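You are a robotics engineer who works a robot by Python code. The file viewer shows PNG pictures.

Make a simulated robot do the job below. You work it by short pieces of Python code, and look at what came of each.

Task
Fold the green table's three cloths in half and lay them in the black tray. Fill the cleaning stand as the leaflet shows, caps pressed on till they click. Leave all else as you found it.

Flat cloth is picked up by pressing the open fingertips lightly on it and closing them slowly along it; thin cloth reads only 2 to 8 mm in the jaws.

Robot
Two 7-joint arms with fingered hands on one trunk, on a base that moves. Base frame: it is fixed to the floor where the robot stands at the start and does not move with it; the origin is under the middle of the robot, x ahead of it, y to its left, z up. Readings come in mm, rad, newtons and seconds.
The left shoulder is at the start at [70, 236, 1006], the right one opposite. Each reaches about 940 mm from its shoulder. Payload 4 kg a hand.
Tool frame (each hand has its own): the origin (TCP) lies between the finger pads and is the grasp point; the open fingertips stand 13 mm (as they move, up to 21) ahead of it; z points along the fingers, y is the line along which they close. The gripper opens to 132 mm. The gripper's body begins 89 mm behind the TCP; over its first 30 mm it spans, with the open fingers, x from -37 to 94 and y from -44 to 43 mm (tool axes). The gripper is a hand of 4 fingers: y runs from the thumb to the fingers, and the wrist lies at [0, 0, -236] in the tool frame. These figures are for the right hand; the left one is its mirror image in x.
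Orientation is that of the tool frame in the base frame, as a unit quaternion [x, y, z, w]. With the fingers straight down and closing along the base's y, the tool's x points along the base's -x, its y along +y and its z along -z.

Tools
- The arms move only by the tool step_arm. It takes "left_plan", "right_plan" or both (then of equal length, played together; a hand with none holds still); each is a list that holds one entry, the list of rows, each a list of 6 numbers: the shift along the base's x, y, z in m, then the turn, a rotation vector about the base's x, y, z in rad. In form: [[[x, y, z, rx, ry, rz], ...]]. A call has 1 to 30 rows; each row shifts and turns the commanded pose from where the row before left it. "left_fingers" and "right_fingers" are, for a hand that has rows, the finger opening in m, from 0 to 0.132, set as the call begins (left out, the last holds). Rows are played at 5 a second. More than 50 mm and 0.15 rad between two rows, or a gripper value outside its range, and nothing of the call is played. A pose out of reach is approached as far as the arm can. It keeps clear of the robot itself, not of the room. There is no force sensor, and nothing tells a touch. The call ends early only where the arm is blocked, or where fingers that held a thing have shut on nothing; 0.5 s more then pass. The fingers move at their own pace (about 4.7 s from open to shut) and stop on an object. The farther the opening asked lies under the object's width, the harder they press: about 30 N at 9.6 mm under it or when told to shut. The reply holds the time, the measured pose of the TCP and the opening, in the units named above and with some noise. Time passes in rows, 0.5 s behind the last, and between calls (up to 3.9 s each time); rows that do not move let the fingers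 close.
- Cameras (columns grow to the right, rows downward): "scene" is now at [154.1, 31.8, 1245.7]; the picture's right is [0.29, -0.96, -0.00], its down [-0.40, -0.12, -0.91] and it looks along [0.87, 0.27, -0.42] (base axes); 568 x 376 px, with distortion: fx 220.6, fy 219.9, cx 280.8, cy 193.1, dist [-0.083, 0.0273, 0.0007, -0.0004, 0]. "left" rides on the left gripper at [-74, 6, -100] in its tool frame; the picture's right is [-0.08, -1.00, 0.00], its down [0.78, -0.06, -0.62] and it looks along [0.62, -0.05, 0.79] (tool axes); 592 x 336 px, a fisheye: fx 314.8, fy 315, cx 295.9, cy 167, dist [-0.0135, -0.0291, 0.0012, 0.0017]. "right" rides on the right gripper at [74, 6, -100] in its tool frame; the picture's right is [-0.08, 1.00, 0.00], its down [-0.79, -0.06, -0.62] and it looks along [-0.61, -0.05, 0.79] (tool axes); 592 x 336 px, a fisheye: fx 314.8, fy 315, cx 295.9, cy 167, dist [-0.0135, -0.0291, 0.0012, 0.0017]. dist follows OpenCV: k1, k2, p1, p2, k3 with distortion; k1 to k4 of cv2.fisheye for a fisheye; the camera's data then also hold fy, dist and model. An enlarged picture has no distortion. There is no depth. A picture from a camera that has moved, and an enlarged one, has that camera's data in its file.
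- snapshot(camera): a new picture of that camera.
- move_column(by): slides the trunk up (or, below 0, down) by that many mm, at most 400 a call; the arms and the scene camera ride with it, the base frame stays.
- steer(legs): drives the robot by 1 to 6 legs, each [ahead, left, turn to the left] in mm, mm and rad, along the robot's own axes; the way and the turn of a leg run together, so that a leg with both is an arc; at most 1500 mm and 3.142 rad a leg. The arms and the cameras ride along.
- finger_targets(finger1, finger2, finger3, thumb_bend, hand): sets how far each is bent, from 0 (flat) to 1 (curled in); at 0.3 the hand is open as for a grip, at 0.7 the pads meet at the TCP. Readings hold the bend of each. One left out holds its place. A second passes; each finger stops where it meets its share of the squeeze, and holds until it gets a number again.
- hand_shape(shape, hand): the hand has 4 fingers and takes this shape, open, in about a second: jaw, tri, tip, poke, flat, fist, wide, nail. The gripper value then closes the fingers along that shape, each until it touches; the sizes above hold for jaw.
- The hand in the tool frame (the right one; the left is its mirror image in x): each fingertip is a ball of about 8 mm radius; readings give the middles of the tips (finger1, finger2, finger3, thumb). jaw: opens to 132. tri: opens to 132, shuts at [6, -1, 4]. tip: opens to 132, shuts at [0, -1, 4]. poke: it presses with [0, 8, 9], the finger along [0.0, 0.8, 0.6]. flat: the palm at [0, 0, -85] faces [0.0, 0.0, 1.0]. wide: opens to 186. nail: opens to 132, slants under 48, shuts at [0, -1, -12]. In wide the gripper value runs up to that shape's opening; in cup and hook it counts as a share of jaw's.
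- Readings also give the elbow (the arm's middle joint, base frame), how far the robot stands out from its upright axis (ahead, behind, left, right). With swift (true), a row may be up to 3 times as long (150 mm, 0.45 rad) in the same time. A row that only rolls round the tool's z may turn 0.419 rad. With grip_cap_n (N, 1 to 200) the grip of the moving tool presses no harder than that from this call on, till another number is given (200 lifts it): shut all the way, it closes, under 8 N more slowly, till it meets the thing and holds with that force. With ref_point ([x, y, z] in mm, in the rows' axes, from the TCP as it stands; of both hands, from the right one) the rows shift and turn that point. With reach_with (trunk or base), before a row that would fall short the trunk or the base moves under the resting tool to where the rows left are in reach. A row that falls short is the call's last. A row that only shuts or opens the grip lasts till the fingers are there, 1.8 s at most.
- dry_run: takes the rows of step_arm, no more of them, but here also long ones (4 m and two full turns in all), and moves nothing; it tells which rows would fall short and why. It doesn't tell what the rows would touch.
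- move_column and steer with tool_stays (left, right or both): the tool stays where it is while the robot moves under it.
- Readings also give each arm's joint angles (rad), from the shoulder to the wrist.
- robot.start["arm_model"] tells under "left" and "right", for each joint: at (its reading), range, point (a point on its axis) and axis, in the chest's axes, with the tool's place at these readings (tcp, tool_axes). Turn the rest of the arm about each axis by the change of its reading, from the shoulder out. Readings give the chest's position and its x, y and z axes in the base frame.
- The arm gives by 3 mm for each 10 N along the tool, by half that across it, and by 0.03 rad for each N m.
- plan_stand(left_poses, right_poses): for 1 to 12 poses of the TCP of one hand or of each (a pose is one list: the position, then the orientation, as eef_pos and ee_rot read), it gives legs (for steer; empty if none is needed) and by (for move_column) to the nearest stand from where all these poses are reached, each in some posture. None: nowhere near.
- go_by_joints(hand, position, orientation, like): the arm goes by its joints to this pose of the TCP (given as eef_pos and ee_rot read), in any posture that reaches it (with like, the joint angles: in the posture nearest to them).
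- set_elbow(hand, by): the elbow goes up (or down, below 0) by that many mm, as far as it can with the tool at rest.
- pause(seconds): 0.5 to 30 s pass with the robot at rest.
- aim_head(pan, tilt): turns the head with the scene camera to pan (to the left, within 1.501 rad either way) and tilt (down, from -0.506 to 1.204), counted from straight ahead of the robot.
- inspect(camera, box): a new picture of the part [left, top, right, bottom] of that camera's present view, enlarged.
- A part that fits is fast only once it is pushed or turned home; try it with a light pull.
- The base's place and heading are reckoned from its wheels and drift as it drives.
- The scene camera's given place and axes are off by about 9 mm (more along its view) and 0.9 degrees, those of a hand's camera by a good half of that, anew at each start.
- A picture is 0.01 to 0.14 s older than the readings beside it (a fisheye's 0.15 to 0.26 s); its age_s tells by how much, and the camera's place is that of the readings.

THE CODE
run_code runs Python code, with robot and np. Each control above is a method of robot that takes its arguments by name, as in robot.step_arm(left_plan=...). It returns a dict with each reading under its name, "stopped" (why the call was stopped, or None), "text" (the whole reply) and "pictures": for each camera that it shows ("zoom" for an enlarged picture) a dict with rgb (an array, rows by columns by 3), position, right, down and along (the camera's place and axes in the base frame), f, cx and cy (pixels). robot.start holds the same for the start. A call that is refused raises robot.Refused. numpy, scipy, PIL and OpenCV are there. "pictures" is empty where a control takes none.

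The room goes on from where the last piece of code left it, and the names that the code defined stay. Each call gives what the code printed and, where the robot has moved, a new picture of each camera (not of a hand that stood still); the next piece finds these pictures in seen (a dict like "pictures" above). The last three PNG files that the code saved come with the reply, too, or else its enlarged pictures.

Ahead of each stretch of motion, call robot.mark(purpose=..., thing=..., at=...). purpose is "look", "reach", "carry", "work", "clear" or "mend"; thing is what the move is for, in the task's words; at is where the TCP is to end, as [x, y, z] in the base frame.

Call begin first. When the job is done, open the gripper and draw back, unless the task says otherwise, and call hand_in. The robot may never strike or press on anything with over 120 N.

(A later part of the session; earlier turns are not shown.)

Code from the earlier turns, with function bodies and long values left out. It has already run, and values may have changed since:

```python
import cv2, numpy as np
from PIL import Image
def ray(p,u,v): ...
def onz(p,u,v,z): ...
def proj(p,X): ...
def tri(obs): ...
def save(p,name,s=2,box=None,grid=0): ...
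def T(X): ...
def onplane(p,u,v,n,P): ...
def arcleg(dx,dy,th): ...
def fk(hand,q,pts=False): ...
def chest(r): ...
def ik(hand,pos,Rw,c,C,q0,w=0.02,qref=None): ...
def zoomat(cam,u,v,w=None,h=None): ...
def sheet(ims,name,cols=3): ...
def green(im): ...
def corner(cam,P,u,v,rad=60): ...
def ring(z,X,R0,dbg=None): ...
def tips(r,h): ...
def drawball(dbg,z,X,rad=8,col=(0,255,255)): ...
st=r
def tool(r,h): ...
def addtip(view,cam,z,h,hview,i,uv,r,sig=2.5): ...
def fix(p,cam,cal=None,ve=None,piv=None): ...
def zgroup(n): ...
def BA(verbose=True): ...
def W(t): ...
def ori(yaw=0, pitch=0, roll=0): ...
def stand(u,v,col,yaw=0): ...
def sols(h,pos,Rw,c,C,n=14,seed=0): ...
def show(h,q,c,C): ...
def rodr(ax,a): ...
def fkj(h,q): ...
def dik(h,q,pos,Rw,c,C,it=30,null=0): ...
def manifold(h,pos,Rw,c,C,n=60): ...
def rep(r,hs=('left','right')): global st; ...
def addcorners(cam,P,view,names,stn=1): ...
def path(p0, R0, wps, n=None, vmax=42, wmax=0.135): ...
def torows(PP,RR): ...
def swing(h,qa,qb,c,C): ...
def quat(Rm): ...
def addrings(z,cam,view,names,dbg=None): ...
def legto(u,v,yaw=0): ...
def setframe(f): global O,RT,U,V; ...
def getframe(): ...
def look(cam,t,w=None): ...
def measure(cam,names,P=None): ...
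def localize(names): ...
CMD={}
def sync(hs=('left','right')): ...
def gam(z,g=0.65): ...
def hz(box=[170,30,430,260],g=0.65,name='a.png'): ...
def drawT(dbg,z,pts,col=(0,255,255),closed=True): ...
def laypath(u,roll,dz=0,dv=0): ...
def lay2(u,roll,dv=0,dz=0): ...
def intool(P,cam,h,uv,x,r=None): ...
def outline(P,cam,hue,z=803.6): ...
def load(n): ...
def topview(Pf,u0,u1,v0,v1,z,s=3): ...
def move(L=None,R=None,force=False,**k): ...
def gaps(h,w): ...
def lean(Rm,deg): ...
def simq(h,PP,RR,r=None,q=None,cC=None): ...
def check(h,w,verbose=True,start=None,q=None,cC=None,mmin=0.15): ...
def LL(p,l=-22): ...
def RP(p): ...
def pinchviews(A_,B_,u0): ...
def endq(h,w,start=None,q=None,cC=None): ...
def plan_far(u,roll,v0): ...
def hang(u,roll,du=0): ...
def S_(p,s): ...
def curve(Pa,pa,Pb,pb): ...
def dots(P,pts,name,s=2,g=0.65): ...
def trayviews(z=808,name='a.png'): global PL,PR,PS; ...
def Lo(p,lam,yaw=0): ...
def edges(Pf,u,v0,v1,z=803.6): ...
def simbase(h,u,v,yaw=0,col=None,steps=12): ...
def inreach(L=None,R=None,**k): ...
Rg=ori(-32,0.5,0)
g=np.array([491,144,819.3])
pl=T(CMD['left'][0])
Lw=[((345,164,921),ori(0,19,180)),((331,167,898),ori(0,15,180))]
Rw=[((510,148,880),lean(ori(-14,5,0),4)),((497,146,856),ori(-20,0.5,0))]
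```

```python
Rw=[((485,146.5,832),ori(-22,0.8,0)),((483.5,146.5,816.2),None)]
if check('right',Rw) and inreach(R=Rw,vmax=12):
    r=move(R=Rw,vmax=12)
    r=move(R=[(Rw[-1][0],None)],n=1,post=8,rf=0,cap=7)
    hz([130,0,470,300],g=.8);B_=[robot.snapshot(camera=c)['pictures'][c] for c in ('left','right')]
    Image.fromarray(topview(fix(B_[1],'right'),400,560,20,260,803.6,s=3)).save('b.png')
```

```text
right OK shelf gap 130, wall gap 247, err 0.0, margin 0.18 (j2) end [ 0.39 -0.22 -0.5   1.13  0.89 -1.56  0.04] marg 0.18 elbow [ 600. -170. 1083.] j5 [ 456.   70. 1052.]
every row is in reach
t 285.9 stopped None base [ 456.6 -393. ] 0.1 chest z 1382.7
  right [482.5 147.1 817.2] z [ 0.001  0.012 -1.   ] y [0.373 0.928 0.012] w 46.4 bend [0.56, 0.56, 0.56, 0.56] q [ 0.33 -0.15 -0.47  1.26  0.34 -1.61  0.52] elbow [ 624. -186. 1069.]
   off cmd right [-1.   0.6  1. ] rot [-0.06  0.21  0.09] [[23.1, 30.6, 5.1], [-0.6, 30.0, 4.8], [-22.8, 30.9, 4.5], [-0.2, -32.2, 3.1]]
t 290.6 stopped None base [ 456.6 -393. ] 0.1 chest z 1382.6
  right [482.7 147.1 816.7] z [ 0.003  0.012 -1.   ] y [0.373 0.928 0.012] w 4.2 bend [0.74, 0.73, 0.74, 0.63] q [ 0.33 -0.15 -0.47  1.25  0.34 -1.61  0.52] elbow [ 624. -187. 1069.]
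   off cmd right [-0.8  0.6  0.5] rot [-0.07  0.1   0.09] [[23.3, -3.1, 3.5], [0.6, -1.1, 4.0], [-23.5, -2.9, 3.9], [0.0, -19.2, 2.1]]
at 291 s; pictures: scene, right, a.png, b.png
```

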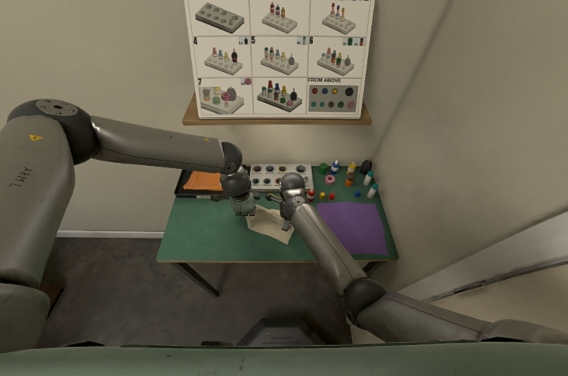

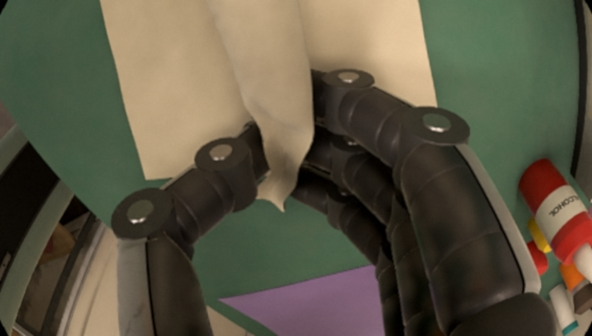

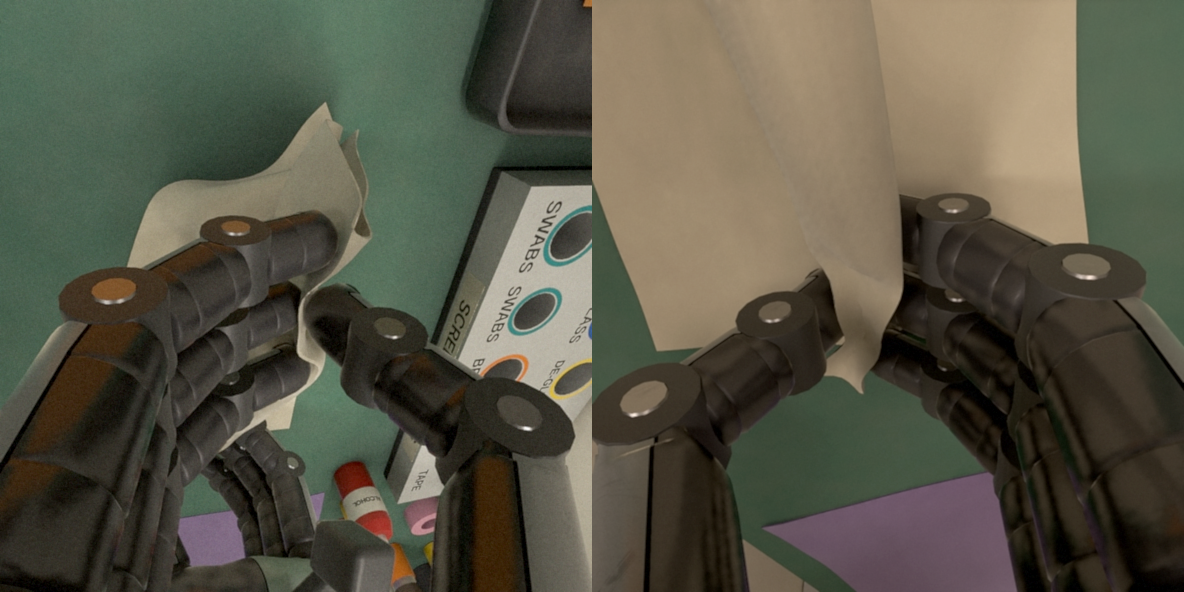

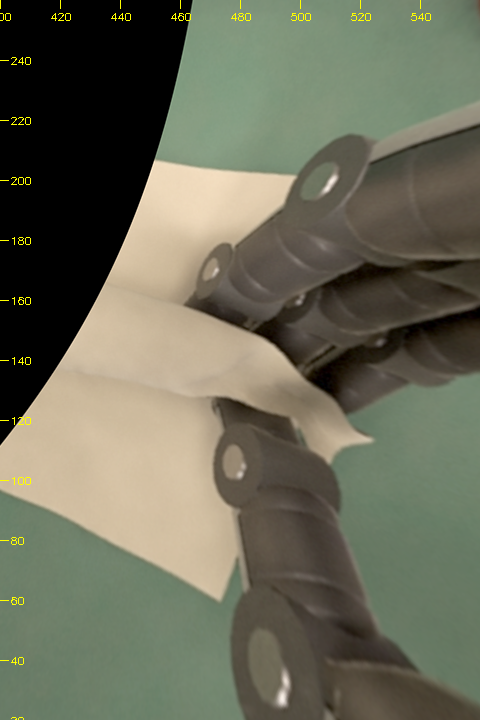

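```python
Rw=[((491,149,858),ori(-16,5,0)),((500,158,905),ori(-7,14,0)),((507,170,942),ori(0,24,0))]
Lw=[((335,166,905),ori(0,16,180)),((340,167,925),ori(0,20,180)),((344,168,948),ori(0,24,180))]
if check('left',Lw) and check('right',Rw) and inreach(L=Lw,R=Rw,vmax=20,wmax=.09):
    robot.mark(purpose='carry',thing='white cloth',at=list(W(Rw[-1][0])))
    r=move(L=Lw,R=Rw,vmax=20,wmax=.09,post=1)
    hz([60,0,480,336]);PS=look('scene',(430,160,880),120);save(gam(PS,.9),'b.png',1.8)
```

```text
left OK shelf gap 122, wall gap 534, err 0.0, margin 0.43 (j3) end [ 1.62  0.42 -2.11  1.82 -0.96 -0.49 -0.23] marg 0.45 elbow [ 102.    7. 1383.] j5 [ 336.   76. 1242.]
right OK shelf gap 137, wall gap 167, err 0.0, margin 0.25 (j2) end [ 0.28  0.12 -0.66  1.78  0.25 -1.6   0.41] marg 0.40 elbow [ 711. -202. 1056.] j5 [ 538.    9. 1126.]
every row is in reach
t 292.5 stopped None base [ 456.6 -393. ] 0.1 chest z 1382.5
  left [344.  167.4 947.5] z [ 0.005  0.406 -0.914] y [-0.001 -0.914 -0.406] w 0.8 bend [0.75, 0.72, 0.74, 0.66] q [ 1.62  0.43 -2.1   1.83 -0.96 -0.5  -0.23] elbow [  99.    4. 1382.]
  right [507.1 170.3 942.2] z [ 0.002  0.406 -0.914] y [-0.001  0.914  0.406] w 4.2 bend [0.74, 0.73, 0.74, 0.63] q [ 0.28  0.12 -0.66  1.79  0.25 -1.61  0.42] elbow [ 713. -203. 1056.]
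   off cmd left [-0.  -0.6 -0.5] rot [-0.04 -0.22 -0.15] [[-23.4, -3.7, 3.3], [0.1, 1.7, 5.4], [22.9, -1.9, 2.7], [0.0, -14.1, 2.0]]
   off cmd right [0.1 0.3 0.2] rot [-0.04 -0.14 -0.02] [[23.3, -4.2, 4.2], [-0.4, -0.5, 5.0], [-23.5, -2.9, 3.9], [0.2, -17.5, 1.2]]
at 294 s; pictures: scene, right, left, a.png, b.png
```

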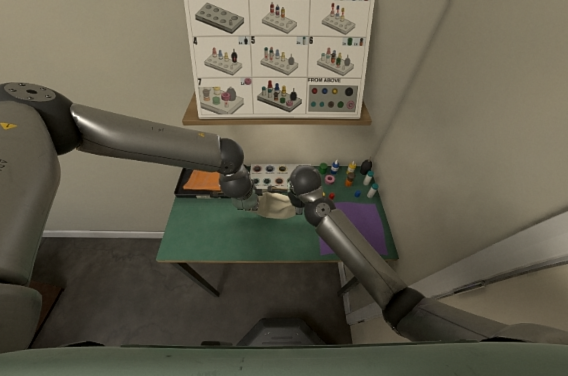

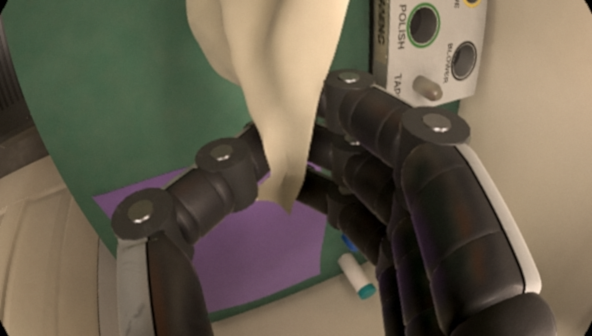

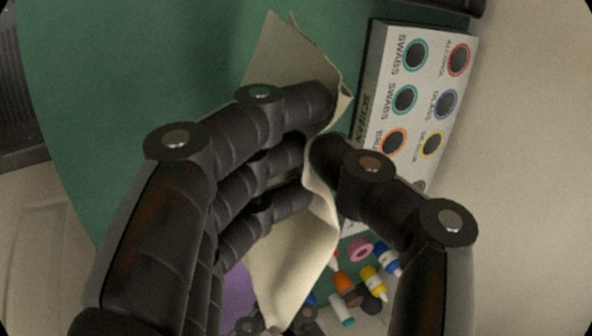

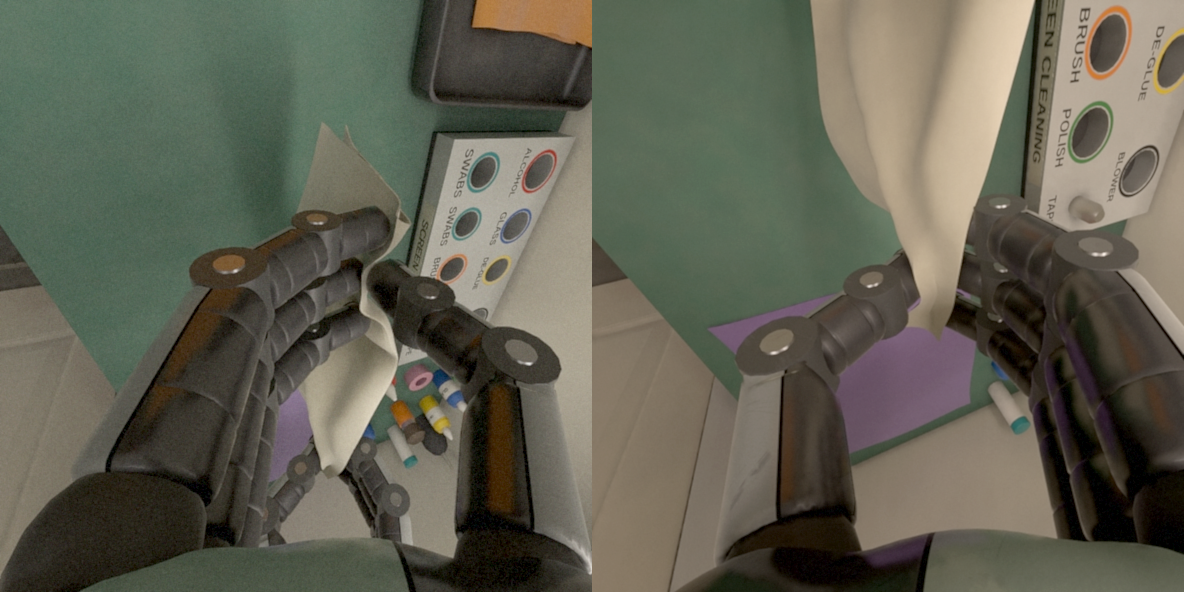

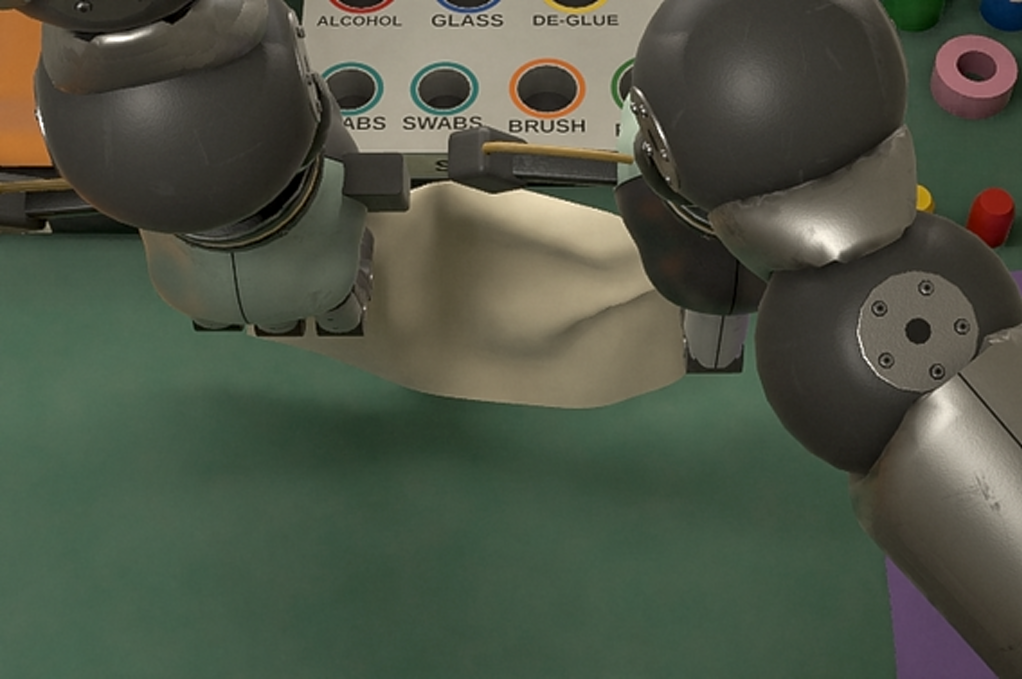

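```python
leg=legto(179,-380,0);print(leg)
robot.mark(purpose='carry',thing='white cloth',at=list(W((230,183,942))))
r=robot.steer(legs=[leg]);rep(r)
PS=look('scene',(150,330,830),120);save(gam(PS,.8),'b.png',1.8)
localize(['alc','gla','deg','blo','sw2','bru','pol','p_fl','p_fr','p_nr']);rep(st)
```

```text
[13.179655280154373, 277.6098850964671, -0.0014036636882415188]
t 296.1 stopped None base [ 177.7 -379.8] -0.1 chest z 1382.6
  left [ 69.2 180.6 947.6] z [ 0.005  0.406 -0.914] y [-0.001 -0.914 -0.406] w 0.0 bend [0.75, 0.72, 0.74, 0.66] q [ 1.62  0.43 -2.1   1.83 -0.96 -0.5  -0.23] elbow [-175.   18. 1382.]
  right [231.7 183.4 942.1] z [ 0.002  0.406 -0.914] y [-0.001  0.914  0.406] w 4.2 bend [0.74, 0.73, 0.74, 0.63] q [ 0.28  0.12 -0.66  1.79  0.25 -1.61  0.42] elbow [ 438. -191. 1056.]
frame change [ 4.094 -0.741] -0.1533369328529265 {'alc': [1.0, -0.0], 'gla': [0.4, -0.3], 'deg': [0.1, -0.3], 'blo': [-0.3, -0.3], 'sw2': [0.5, -0.1], 'bru': [0.2, -0.1], 'pol': [-0.0, -0.2], 'p_fl': [-0.1, 0.5], 'p_fr': [-1.4, 0.1], 'p_nr': [-0.8, 1.0]}
t 296.1 stopped None base [ 174.6 -379.2] 0.0 chest z 1382.6
  left [ 64.6 181.  947.6] z [ 0.004  0.406 -0.914] y [ 0.002 -0.914 -0.406] w 0.0 bend [0.75, 0.72, 0.74, 0.66] q [ 1.62  0.43 -2.1   1.83 -0.96 -0.5  -0.23] elbow [-179.   18. 1382.]
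  right [227.  184.2 942.1] z [ 0.001  0.406 -0.914] y [-0.003  0.914  0.406] w 4.2 bend [0.74, 0.73, 0.74, 0.63] q [ 0.28  0.12 -0.66  1.79  0.25 -1.61  0.42] elbow [ 435. -189. 1056.]
at 299 s; pictures: scene, right, left, b.png
```

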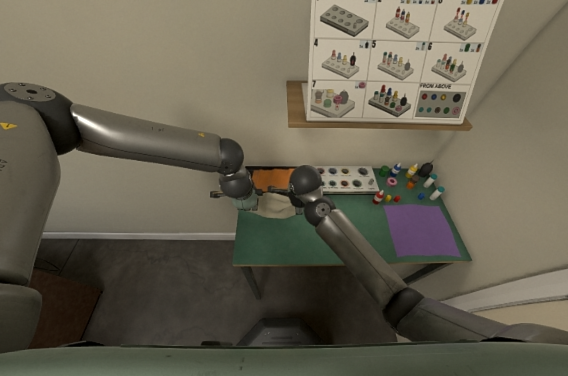

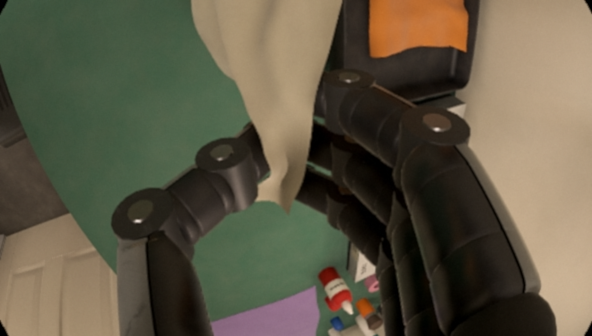

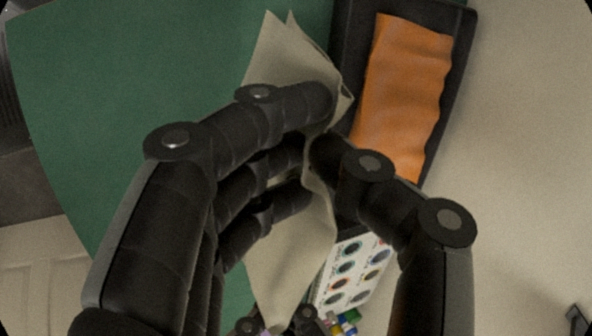

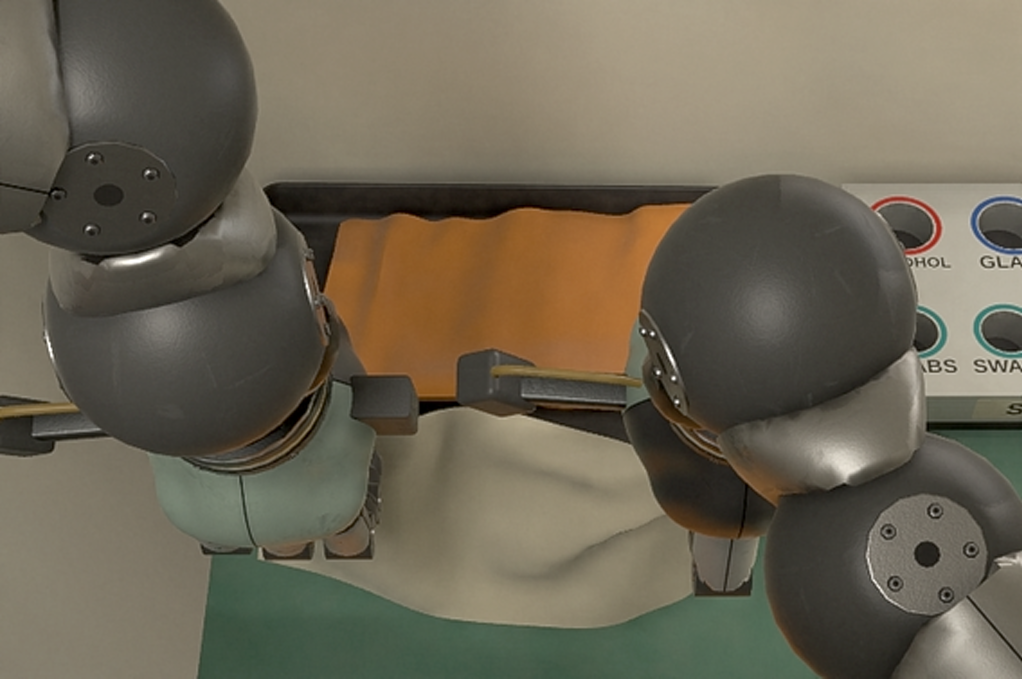

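```python
sync()
Lw=[((65,280,948),ori(0,30,180)),((65,350,944),ori(0,35,180)),((65,390,935),ori(0,37,180))]
Rw=[((232,283,935),ori(0,31,0)),((234,355,926),ori(0,37,0)),((234,395,915),ori(0,39,0))]
if check('left',Lw) and check('right',Rw) and inreach(L=Lw,R=Rw,vmax=24):
    robot.mark(purpose='carry',thing='white cloth',at=list(W(Rw[-1][0])))
    r=move(L=Lw,R=Rw,vmax=24,post=1)
    PS=look('scene',(150,390,860),100);save(gam(PS,.8),'a.png',1.8,grid=50)
    PR=fix(robot.inspect(camera='right',box=[80,0,400,160])['pictures']['zoom'],'right');PL=fix(robot.inspect(camera='left',box=[130,0,430,200])['pictures']['zoom'],'left')
    save(gam(PR),'b.png',1.5,grid=50);save(gam(PL),'c.png',1.5,grid=50)
```

```text
left OK shelf gap 133, wall gap 813, err 0.0, margin 0.41 (j3) end [ 1.49  0.21 -2.16  1.09 -0.62 -0.33 -0.64] marg 0.41 elbow [-107.   34. 1339.] j5 [  50.  219. 1195.]
right OK shelf gap 75, wall gap 446, err 0.0, margin 0.34 (j2) end [ 0.63 -0.06 -0.5   1.    0.15 -0.98  0.38] marg 0.34 elbow [ 375.  -84. 1119.] j5 [ 258.  172. 1095.]
every row is in reach
t 302.9 stopped None base [ 174.6 -379.3] 0.0 chest z 1381.8
  left [ 65.9 389.5 934.9] z [-0.001  0.602 -0.798] y [ 0.    -0.798 -0.602] w 0.0 bend [0.75, 0.72, 0.74, 0.66] q [ 1.5   0.23 -2.14  1.12 -0.63 -0.36 -0.64] elbow [-112.   33. 1340.]
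  right [234.8 394.5 914.6] z [-0.002  0.629 -0.777] y [0.005 0.777 0.629] w 4.2 bend [0.74, 0.73, 0.74, 0.63] q [ 0.61 -0.06 -0.5   1.04  0.16 -1.    0.37] elbow [ 377.  -89. 1115.]
   off cmd left [ 0.9 -0.5 -0.1] rot [0.05 0.05 0.06] [[-23.4, -3.7, 3.3], [0.1, 1.7, 5.4], [22.9, -1.9, 2.7], [0.0, -14.1, 2.0]]
   off cmd right [ 0.8 -0.5 -0.4] rot [-0.    0.26 -0.16] [[23.3, -4.2, 4.2], [-0.4, -0.5, 5.0], [-23.5, -2.9, 3.9], [0.2, -17.5, 1.2]]
at 303 s; pictures: scene, right, left, a.png, b.png, c.png
```

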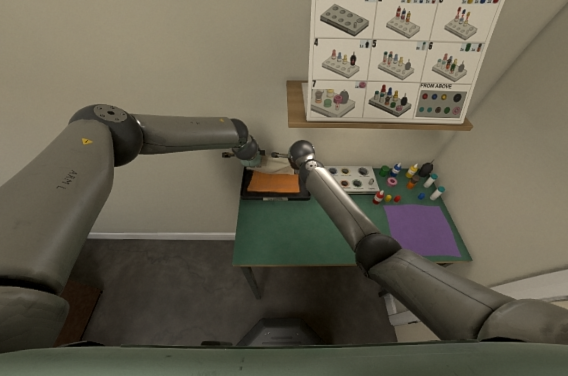

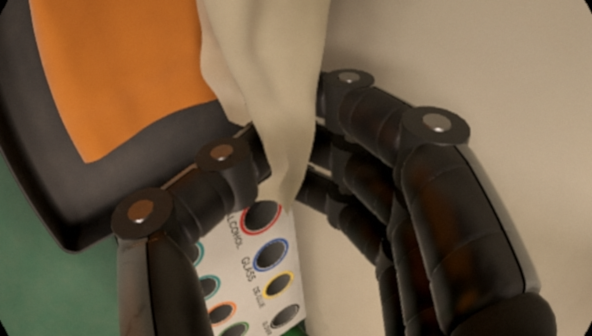

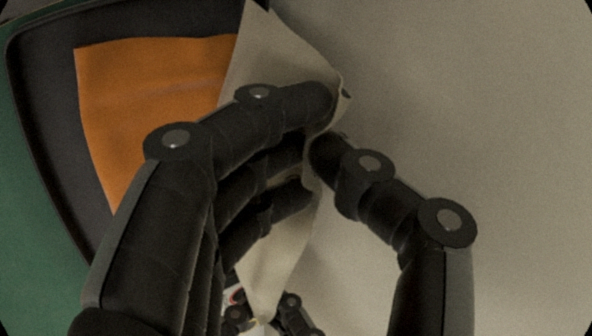

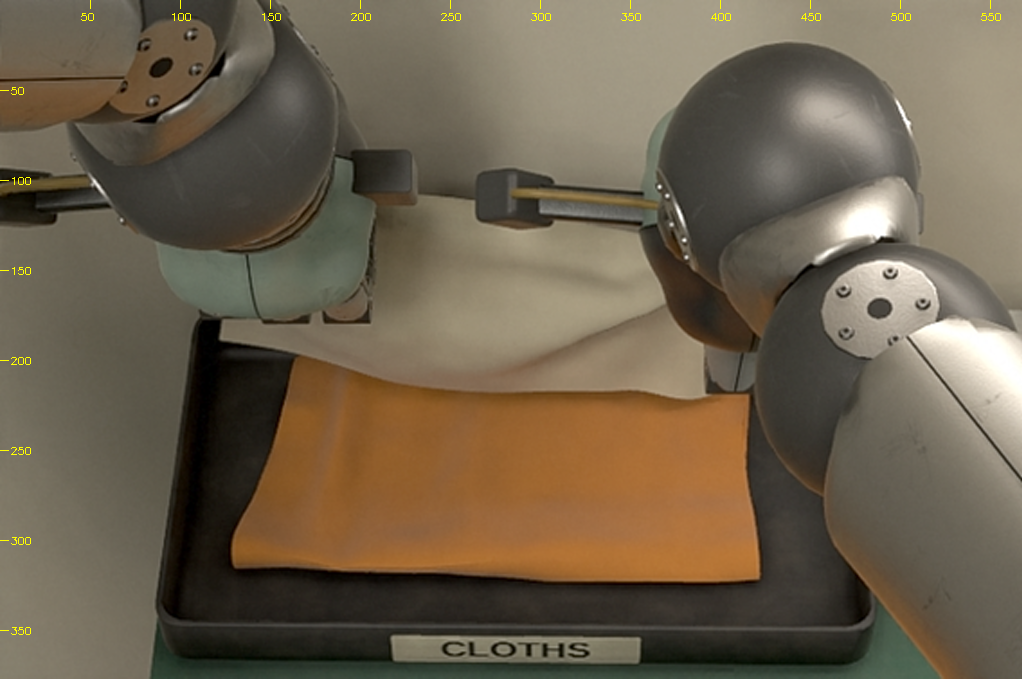

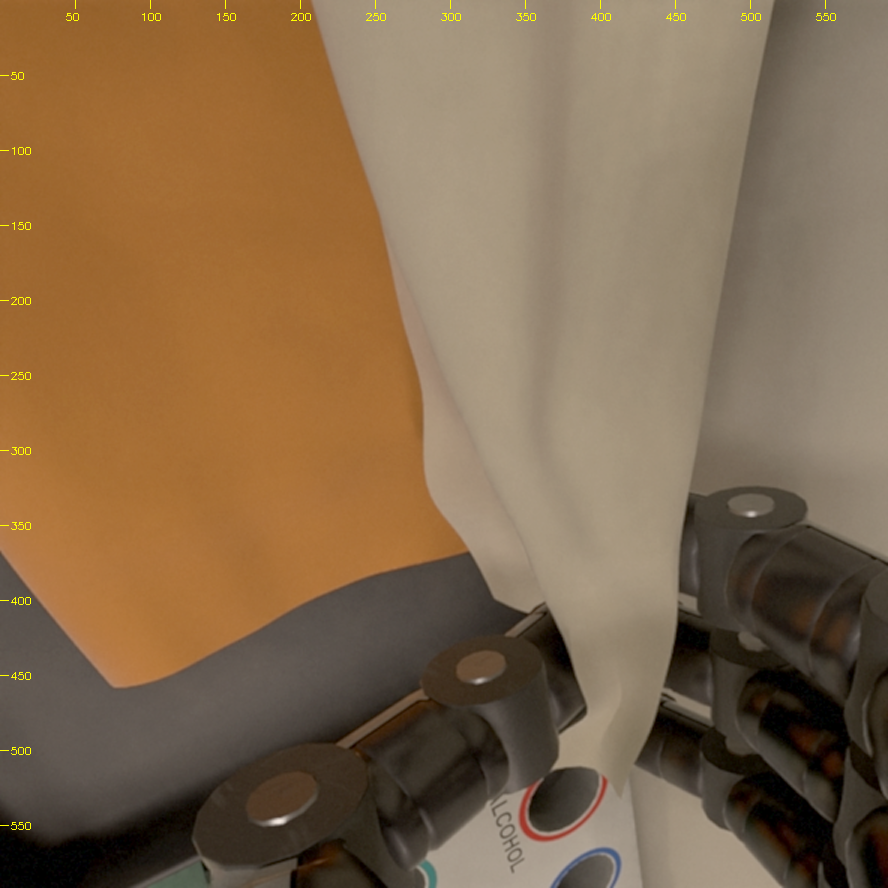

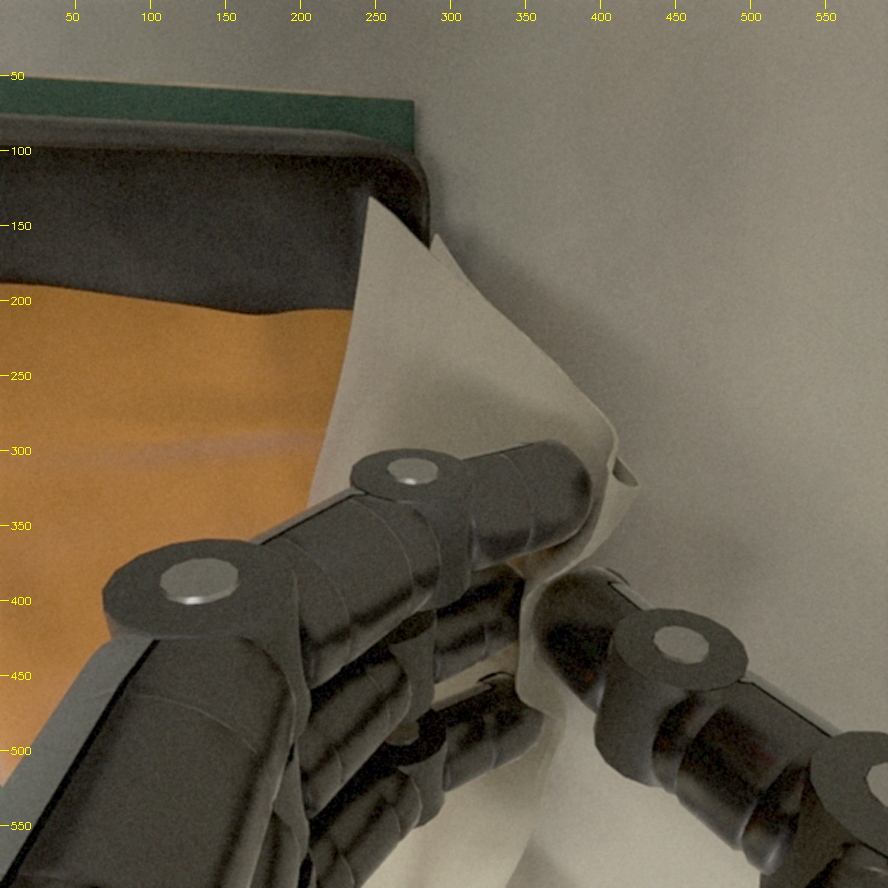

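```python
X,e=tri([(PS,122,189),(PL,246,131)]);print('left corner',T(X).round(1),e)
o,d=ray(PL,290,156);print([T(o+d*t).round() for t in (180,195,210)])
edge=[(122,189),(160,196),(200,208),(235,215),(270,217),(345,216),(370,219),(392,222)]
print('L');curve(PL,[(238,185),(232,240),(220,290),(207,335)],PS,edge)
print('R');curve(PR,[(208,3),(232,80),(255,150),(268,210),(281,270),(283,320),(305,360)],PS,edge)
o,d=ray(PR,330,400);print([T(o+d*t).round() for t in (170,185,200,215)])
```

```text
left corner [ 18.8 424.3 829.3] [1.7, 1.7]
[array([ 22., 423., 862.]), array([ 25., 431., 850.]), array([ 27., 439., 837.])]
L
[ 41.  430.1 813.6] [0.1, 0.1]
[ 68.5 435.4 795. ] [0.1, 0.1]
[ 90.2 426.6 797.4] [0.0, 0.0]
[106.2 413.6 807.8] [0.0, 0.0]
R
[138.2 393.7 828.4] [0.1, 0.1]
[154.1 394.8 827.5] [0.5, 0.5]
[170.6 397.4 824.6] [0.3, 0.3]
[187.1 395.7 826.7] [0.3, 0.3]
[206.2 395.1 825.3] [0.1, 0.1]
[222.5 389.4 828.5] [0.0, 0.0]
[233.5 388.2 833.8] [5.0, 5.0]
[array([247., 390., 854.]), array([254., 395., 842.]), array([261., 400., 830.]), array([268., 405., 817.])]
at 303 s; pictures: none, as the robot has not moved
```

```python
Lw=[((66,399,935),ori(0,37,180)),((66,389,920),ori(0,36,180)),((66,364,900),ori(0,34,180)),((66,337,872),ori(0,31,180)),((66,313,845),ori(0,28,180))]
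Rw=[((235,415,917),ori(0,39,0)),((235,401,903),ori(0,37,0)),((235,375,886),ori(0,34,0)),((235,350,864),ori(0,31,0)),((235,329,845),ori(0,28,0))]
if check('left',Lw) and check('right',Rw) and inreach(L=Lw,R=Rw,vmax=15):
    robot.mark(purpose='carry',thing='white cloth',at=list(W(Rw[-1][0])))
    r=move(L=Lw,R=Rw,vmax=15,post=1)
    trayviews(820);hz([100,0,460,336],g=.75,name='b.png');save(gam(PS,.8),'c.png',1.8)
```

```text
left OK shelf gap 133, wall gap 812, err 0.1, margin 0.40 (j3) end [ 1.37  0.22 -2.16  1.13 -0.64 -0.33 -0.62] marg 0.40 elbow [-110.   27. 1297.] j5 [  51.  185. 1129.]
right OK shelf gap 89, wall gap 503, err 0.0, margin 0.31 (j2) end [ 0.52 -0.07 -0.47  1.03  0.11 -1.09  0.37] marg 0.33 elbow [ 373. -111. 1097.] j5 [ 260.  144. 1055.]
every row is in reach
t 305.7 stopped None base [ 174.6 -379.2] 0.0 chest z 1383.0
  left [ 67.5 313.2 844.8] z [ 0.004  0.471 -0.882] y [-0.001 -0.882 -0.471] w 0.0 bend [0.75, 0.72, 0.74, 0.66] q [ 1.38  0.22 -2.18  1.15 -0.63 -0.34 -0.6 ] elbow [-111.   26. 1301.]
  right [235.7 328.9 844.5] z [-0.     0.465 -0.885] y [0.    0.885 0.465] w 4.2 bend [0.74, 0.73, 0.74, 0.63] q [ 0.52 -0.07 -0.46  1.05  0.11 -1.1   0.36] elbow [ 374. -116. 1096.]
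   off cmd left [ 1.5  0.2 -0.2] rot [ 0.08 -0.14 -0.17] [[-23.4, -3.7, 3.3], [0.1, 1.7, 5.4], [22.9, -1.9, 2.7], [0.0, -14.1, 2.0]]
   off cmd right [ 0.7 -0.1 -0.5] rot [-0.29  0.03 -0.  ] [[23.3, -4.2, 4.2], [-0.4, -0.5, 5.0], [-23.5, -2.9, 3.9], [0.2, -17.5, 1.2]]
at 306 s; pictures: scene, right, left, a.png, b.png, c.png
```

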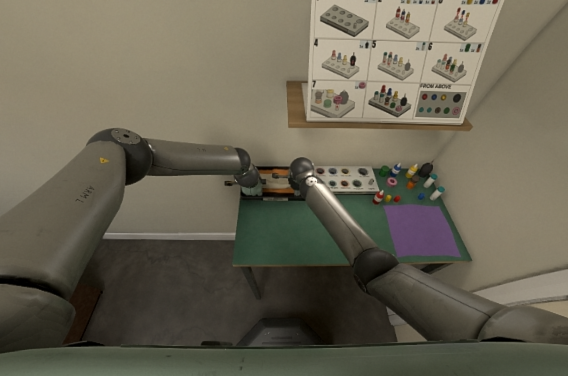

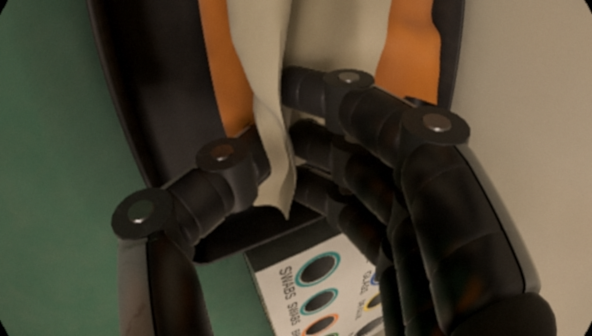

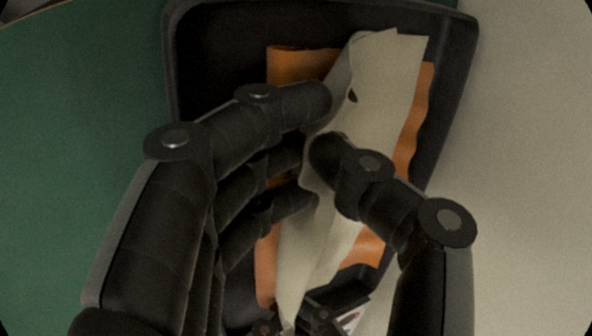

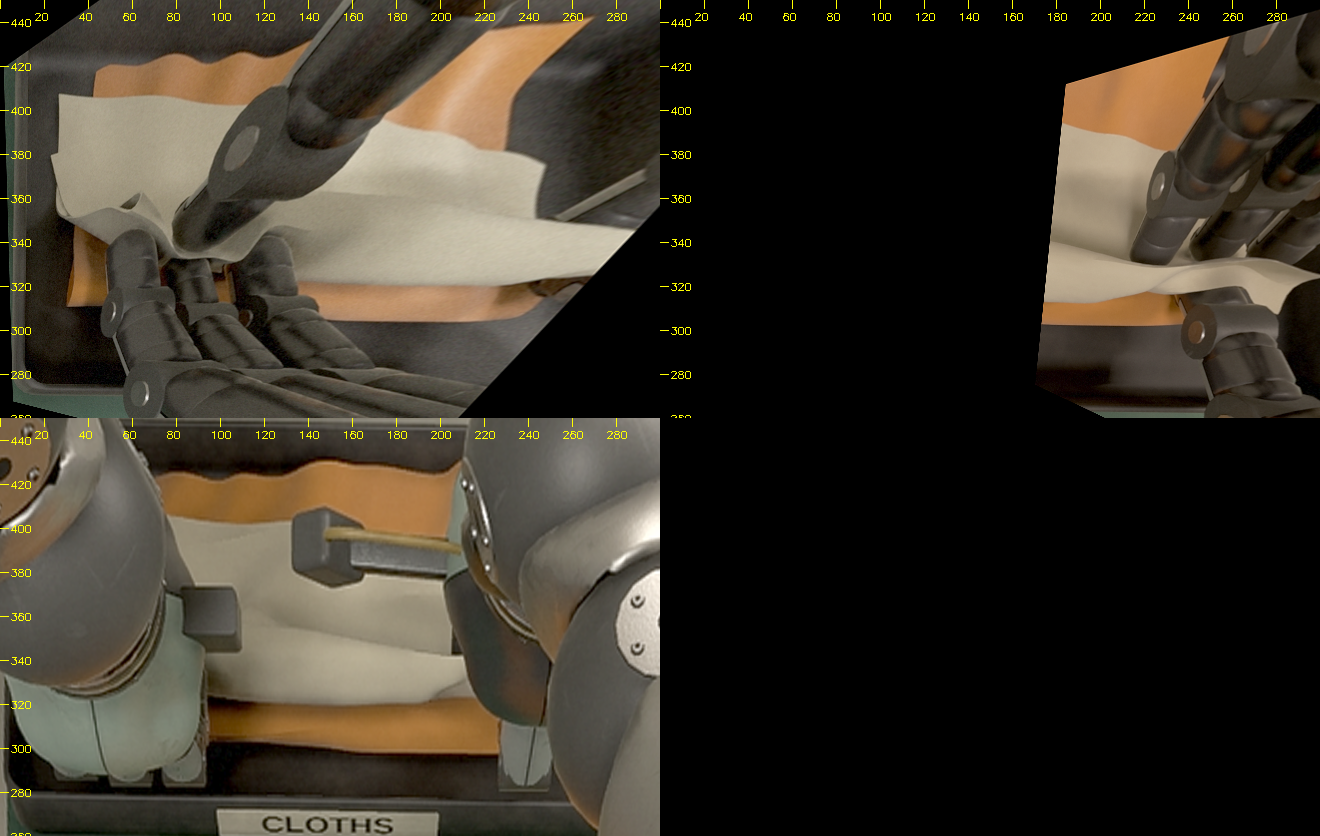

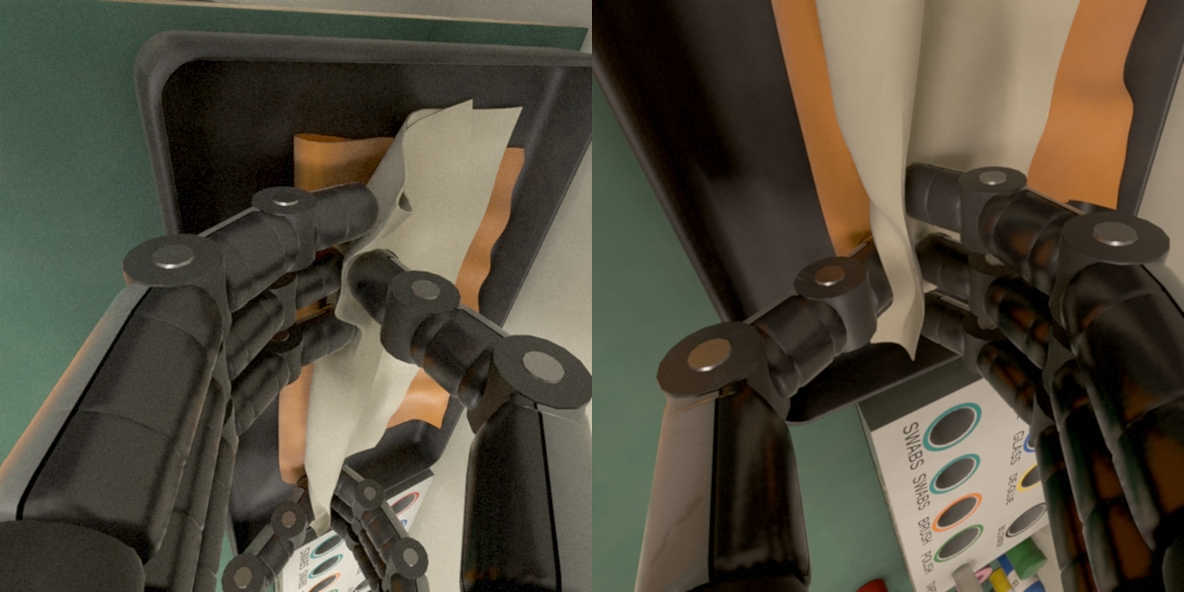

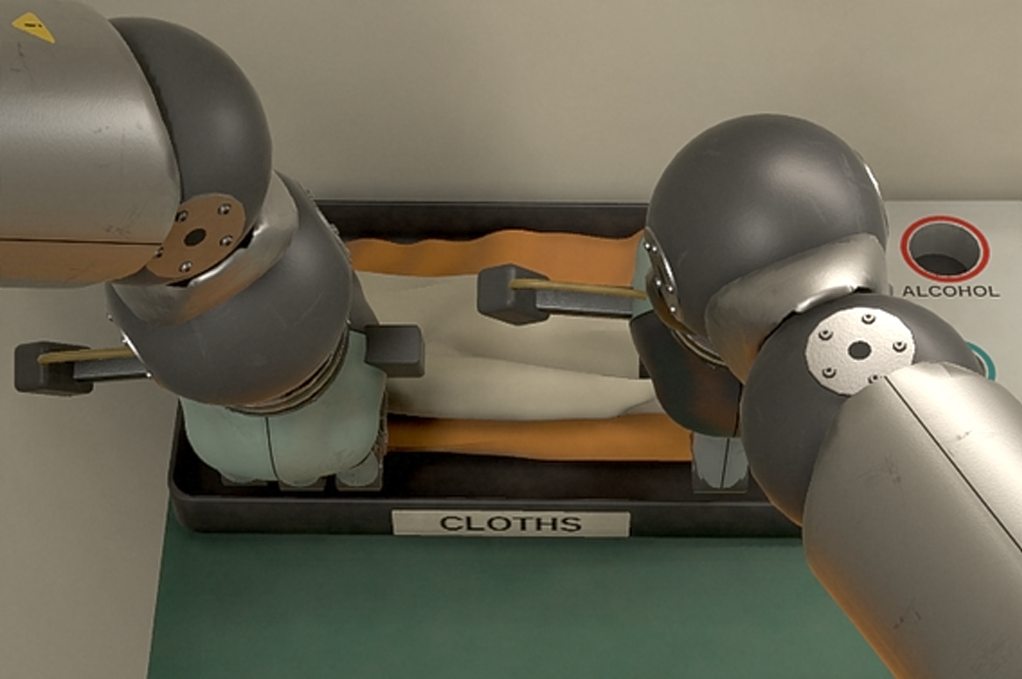

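```python
def clahe(P,lim=3.0):
    im=P['rgb'] if isinstance(P,dict) else P
    lab=cv2.cvtColor(cv2.bilateralFilter(np.ascontiguousarray(im).astype(np.uint8),7,12,4),cv2.COLOR_RGB2LAB);lab[...,0]=cv2.createCLAHE(lim,(4,4)).apply(lab[...,0]);return cv2.cvtColor(lab,cv2.COLOR_LAB2RGB)
ZL=fix(robot.inspect(camera='left',box=[300,10,450,160])['pictures']['zoom'],'left');ZL2=fix(robot.inspect(camera='left',box=[270,190,410,330])['pictures']['zoom'],'left');ZR=fix(robot.inspect(camera='right',box=[260,0,460,100])['pictures']['zoom'],'right');ZS=look('scene',(150,375,825),40)
sheet([clahe(ZL),clahe(ZL2)],'a.png',2);sheet([clahe(ZR),clahe(ZS)],'b.png',2)
```

```text
at 306 s; pictures: a.png, b.png
```

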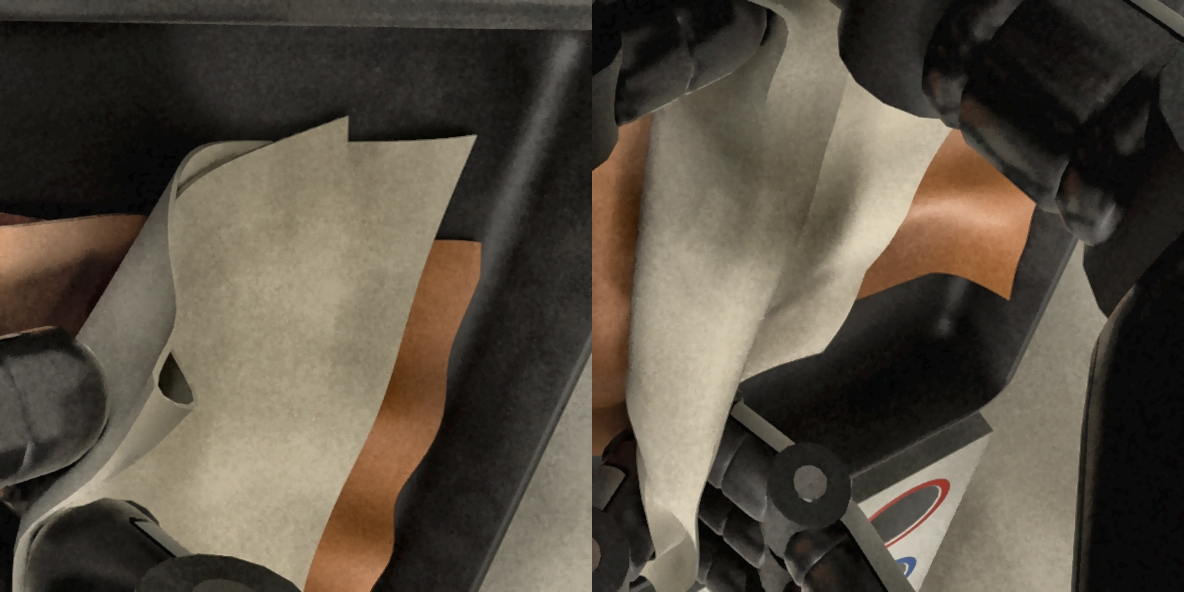

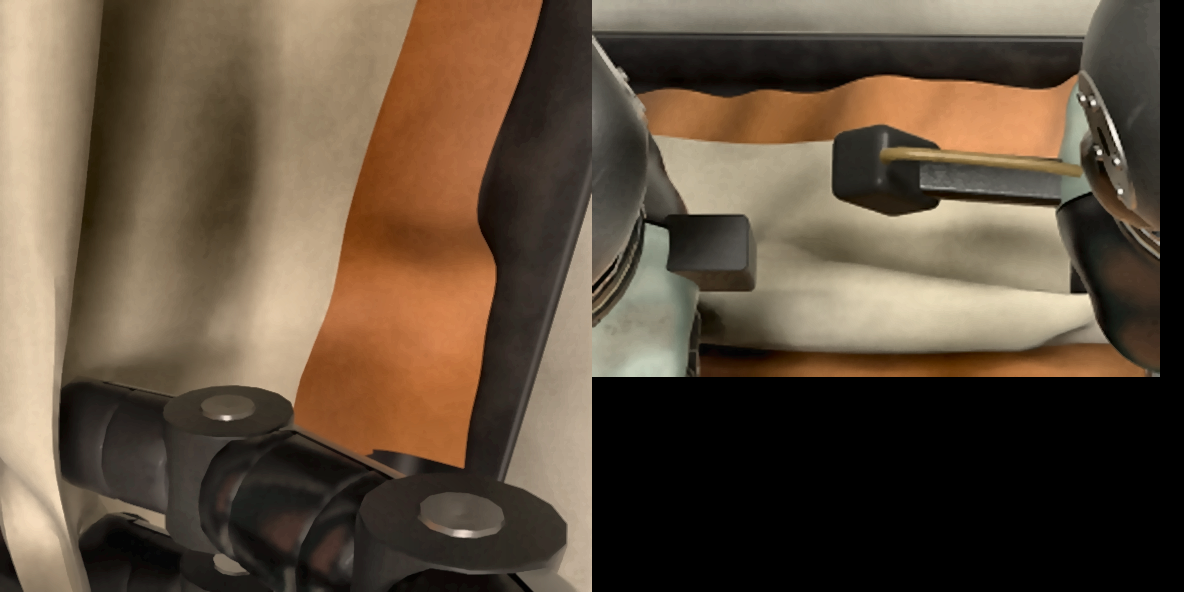

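```python
r=move(L=[((65,310,843),None)],R=[((236,314,843),ori(0,26,0))],n=3)
ZL2=fix(robot.inspect(camera='left',box=[270,190,410,330])['pictures']['zoom'],'left');ZR=fix(robot.inspect(camera='right',box=[260,0,460,100])['pictures']['zoom'],'right')
sheet([clahe(ZL2),clahe(ZR)],'a.png',2)
```

```text
t 306.9 stopped None base [ 174.6 -379.2] 0.0 chest z 1383.0
  left [ 66.3 310.1 843.2] z [ 0.003  0.472 -0.881] y [-0.001 -0.881 -0.472] w 0.0 bend [0.75, 0.72, 0.74, 0.66] q [ 1.38  0.23 -2.18  1.16 -0.63 -0.35 -0.6 ] elbow [-112.   25. 1301.]
  right [237.2 313.3 843.1] z [-0.001  0.439 -0.898] y [-0.     0.898  0.439] w 4.2 bend [0.74, 0.73, 0.74, 0.63] q [ 0.48 -0.06 -0.46  1.1   0.11 -1.15  0.36] elbow [ 377. -124. 1090.]
   off cmd left [1.3 0.1 0.2] rot [ 0.19 -0.13 -0.17] [[-23.4, -3.7, 3.3], [0.1, 1.7, 5.4], [22.9, -1.9, 2.7], [0.0, -14.1, 2.0]]
   off cmd right [ 1.2 -0.7  0.1] rot [0.06 0.03 0.02] [[23.3, -4.2, 4.2], [-0.4, -0.5, 5.0], [-23.5, -2.9, 3.9], [0.2, -17.5, 1.2]]
at 307 s; pictures: scene, right, a.png
```

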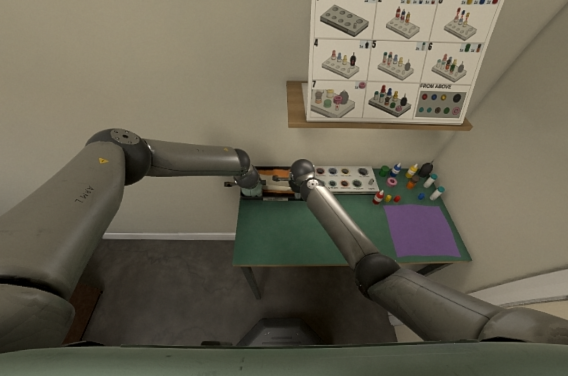

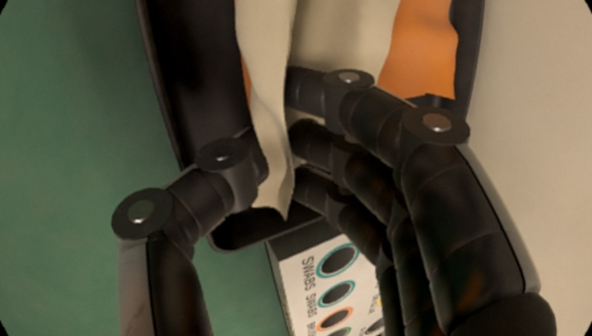

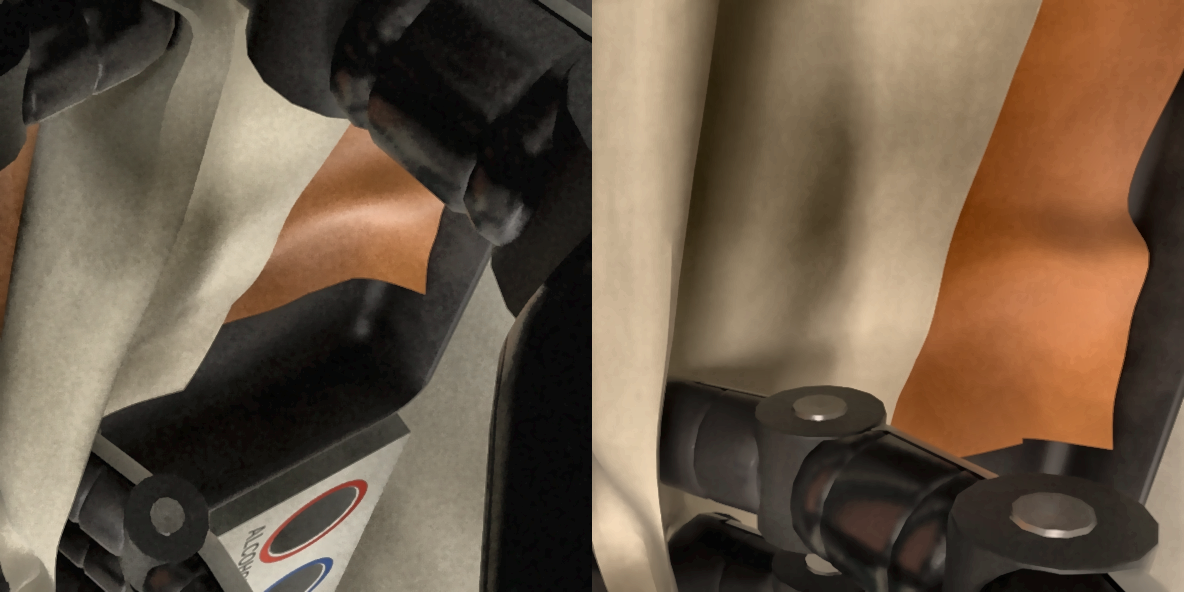

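```python
Lw=[((65,300,851),ori(0,27,180)),((68,270,885),ori(0,24,180)),((72,215,915),ori(0,16,180))]
Rw=[((237,304,851),ori(0,25,0)),((237,272,885),ori(0,23,0)),((236,215,915),ori(0,16,0))]
if check('left',Lw) and check('right',Rw) and inreach(L=Lw,R=Rw,vmax=18):
    robot.mark(purpose='clear',thing='white cloth',at=list(W(Rw[-1][0])))
    r=move(L=Lw,R=Rw,vmax=18,pre=3,lf=26,rf=26,cap=200)
    PS=look('scene',(150,350,825),80);save(clahe(PS,2),'a.png',1.8,grid=50)
    PR=fix(robot.inspect(camera='right',box=[330,0,592,200])['pictures']['zoom'],'right');PL=fix(robot.inspect(camera='left',box=[330,0,592,260])['pictures']['zoom'],'left')
    sheet([clahe(PL,2),clahe(PR,2)],'b.png',2)
```

```text
left OK shelf gap 144, wall gap 806, err 0.1, margin 0.39 (j3) end [ 1.54  0.35 -2.08  1.53 -0.95 -0.26 -0.4 ] marg 0.49 elbow [-150.   28. 1359.] j5 [  64.  147. 1220.]
right OK shelf gap 90, wall gap 488, err 0.0, margin 0.33 (j2) end [ 0.34 -0.02 -0.47  1.56  0.13 -1.62  0.34] marg 0.38 elbow [ 390. -166. 1066.] j5 [ 262.   80. 1118.]
every row is in reach
t 310.3 stopped None base [ 174.6 -379.2] 0.0 chest z 1382.6
  left [ 72.3 215.3 915.7] z [-0.001  0.28  -0.96 ] y [-0.004 -0.96  -0.28 ] w 27.1 bend [0.62, 0.62, 0.62, 0.62] q [ 1.55  0.35 -2.08  1.55 -0.95 -0.27 -0.39] elbow [-151.   26. 1361.]
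  right [236.5 214.7 915.5] z [-0.003  0.276 -0.961] y [-0.002  0.961  0.276] w 25.6 bend [0.62, 0.62, 0.63, 0.62] q [ 0.33 -0.02 -0.46  1.57  0.12 -1.63  0.34] elbow [ 391. -170. 1064.]
   off cmd left [0.3 0.3 0.7] rot [ 0.24  0.1  -0.19] [[-24.0, 21.7, 6.4], [-0.2, 21.2, 5.1], [23.3, 20.5, 5.7], [0.4, -23.0, 3.0]]
   off cmd right [ 0.5 -0.3  0.5] rot [0.01 0.15 0.16] [[23.4, 21.5, 6.0], [-0.1, 21.0, 4.9], [-22.5, 20.8, 5.0], [0.3, -21.8, 2.2]]
at 310 s; pictures: scene, right, left, a.png, b.png
```

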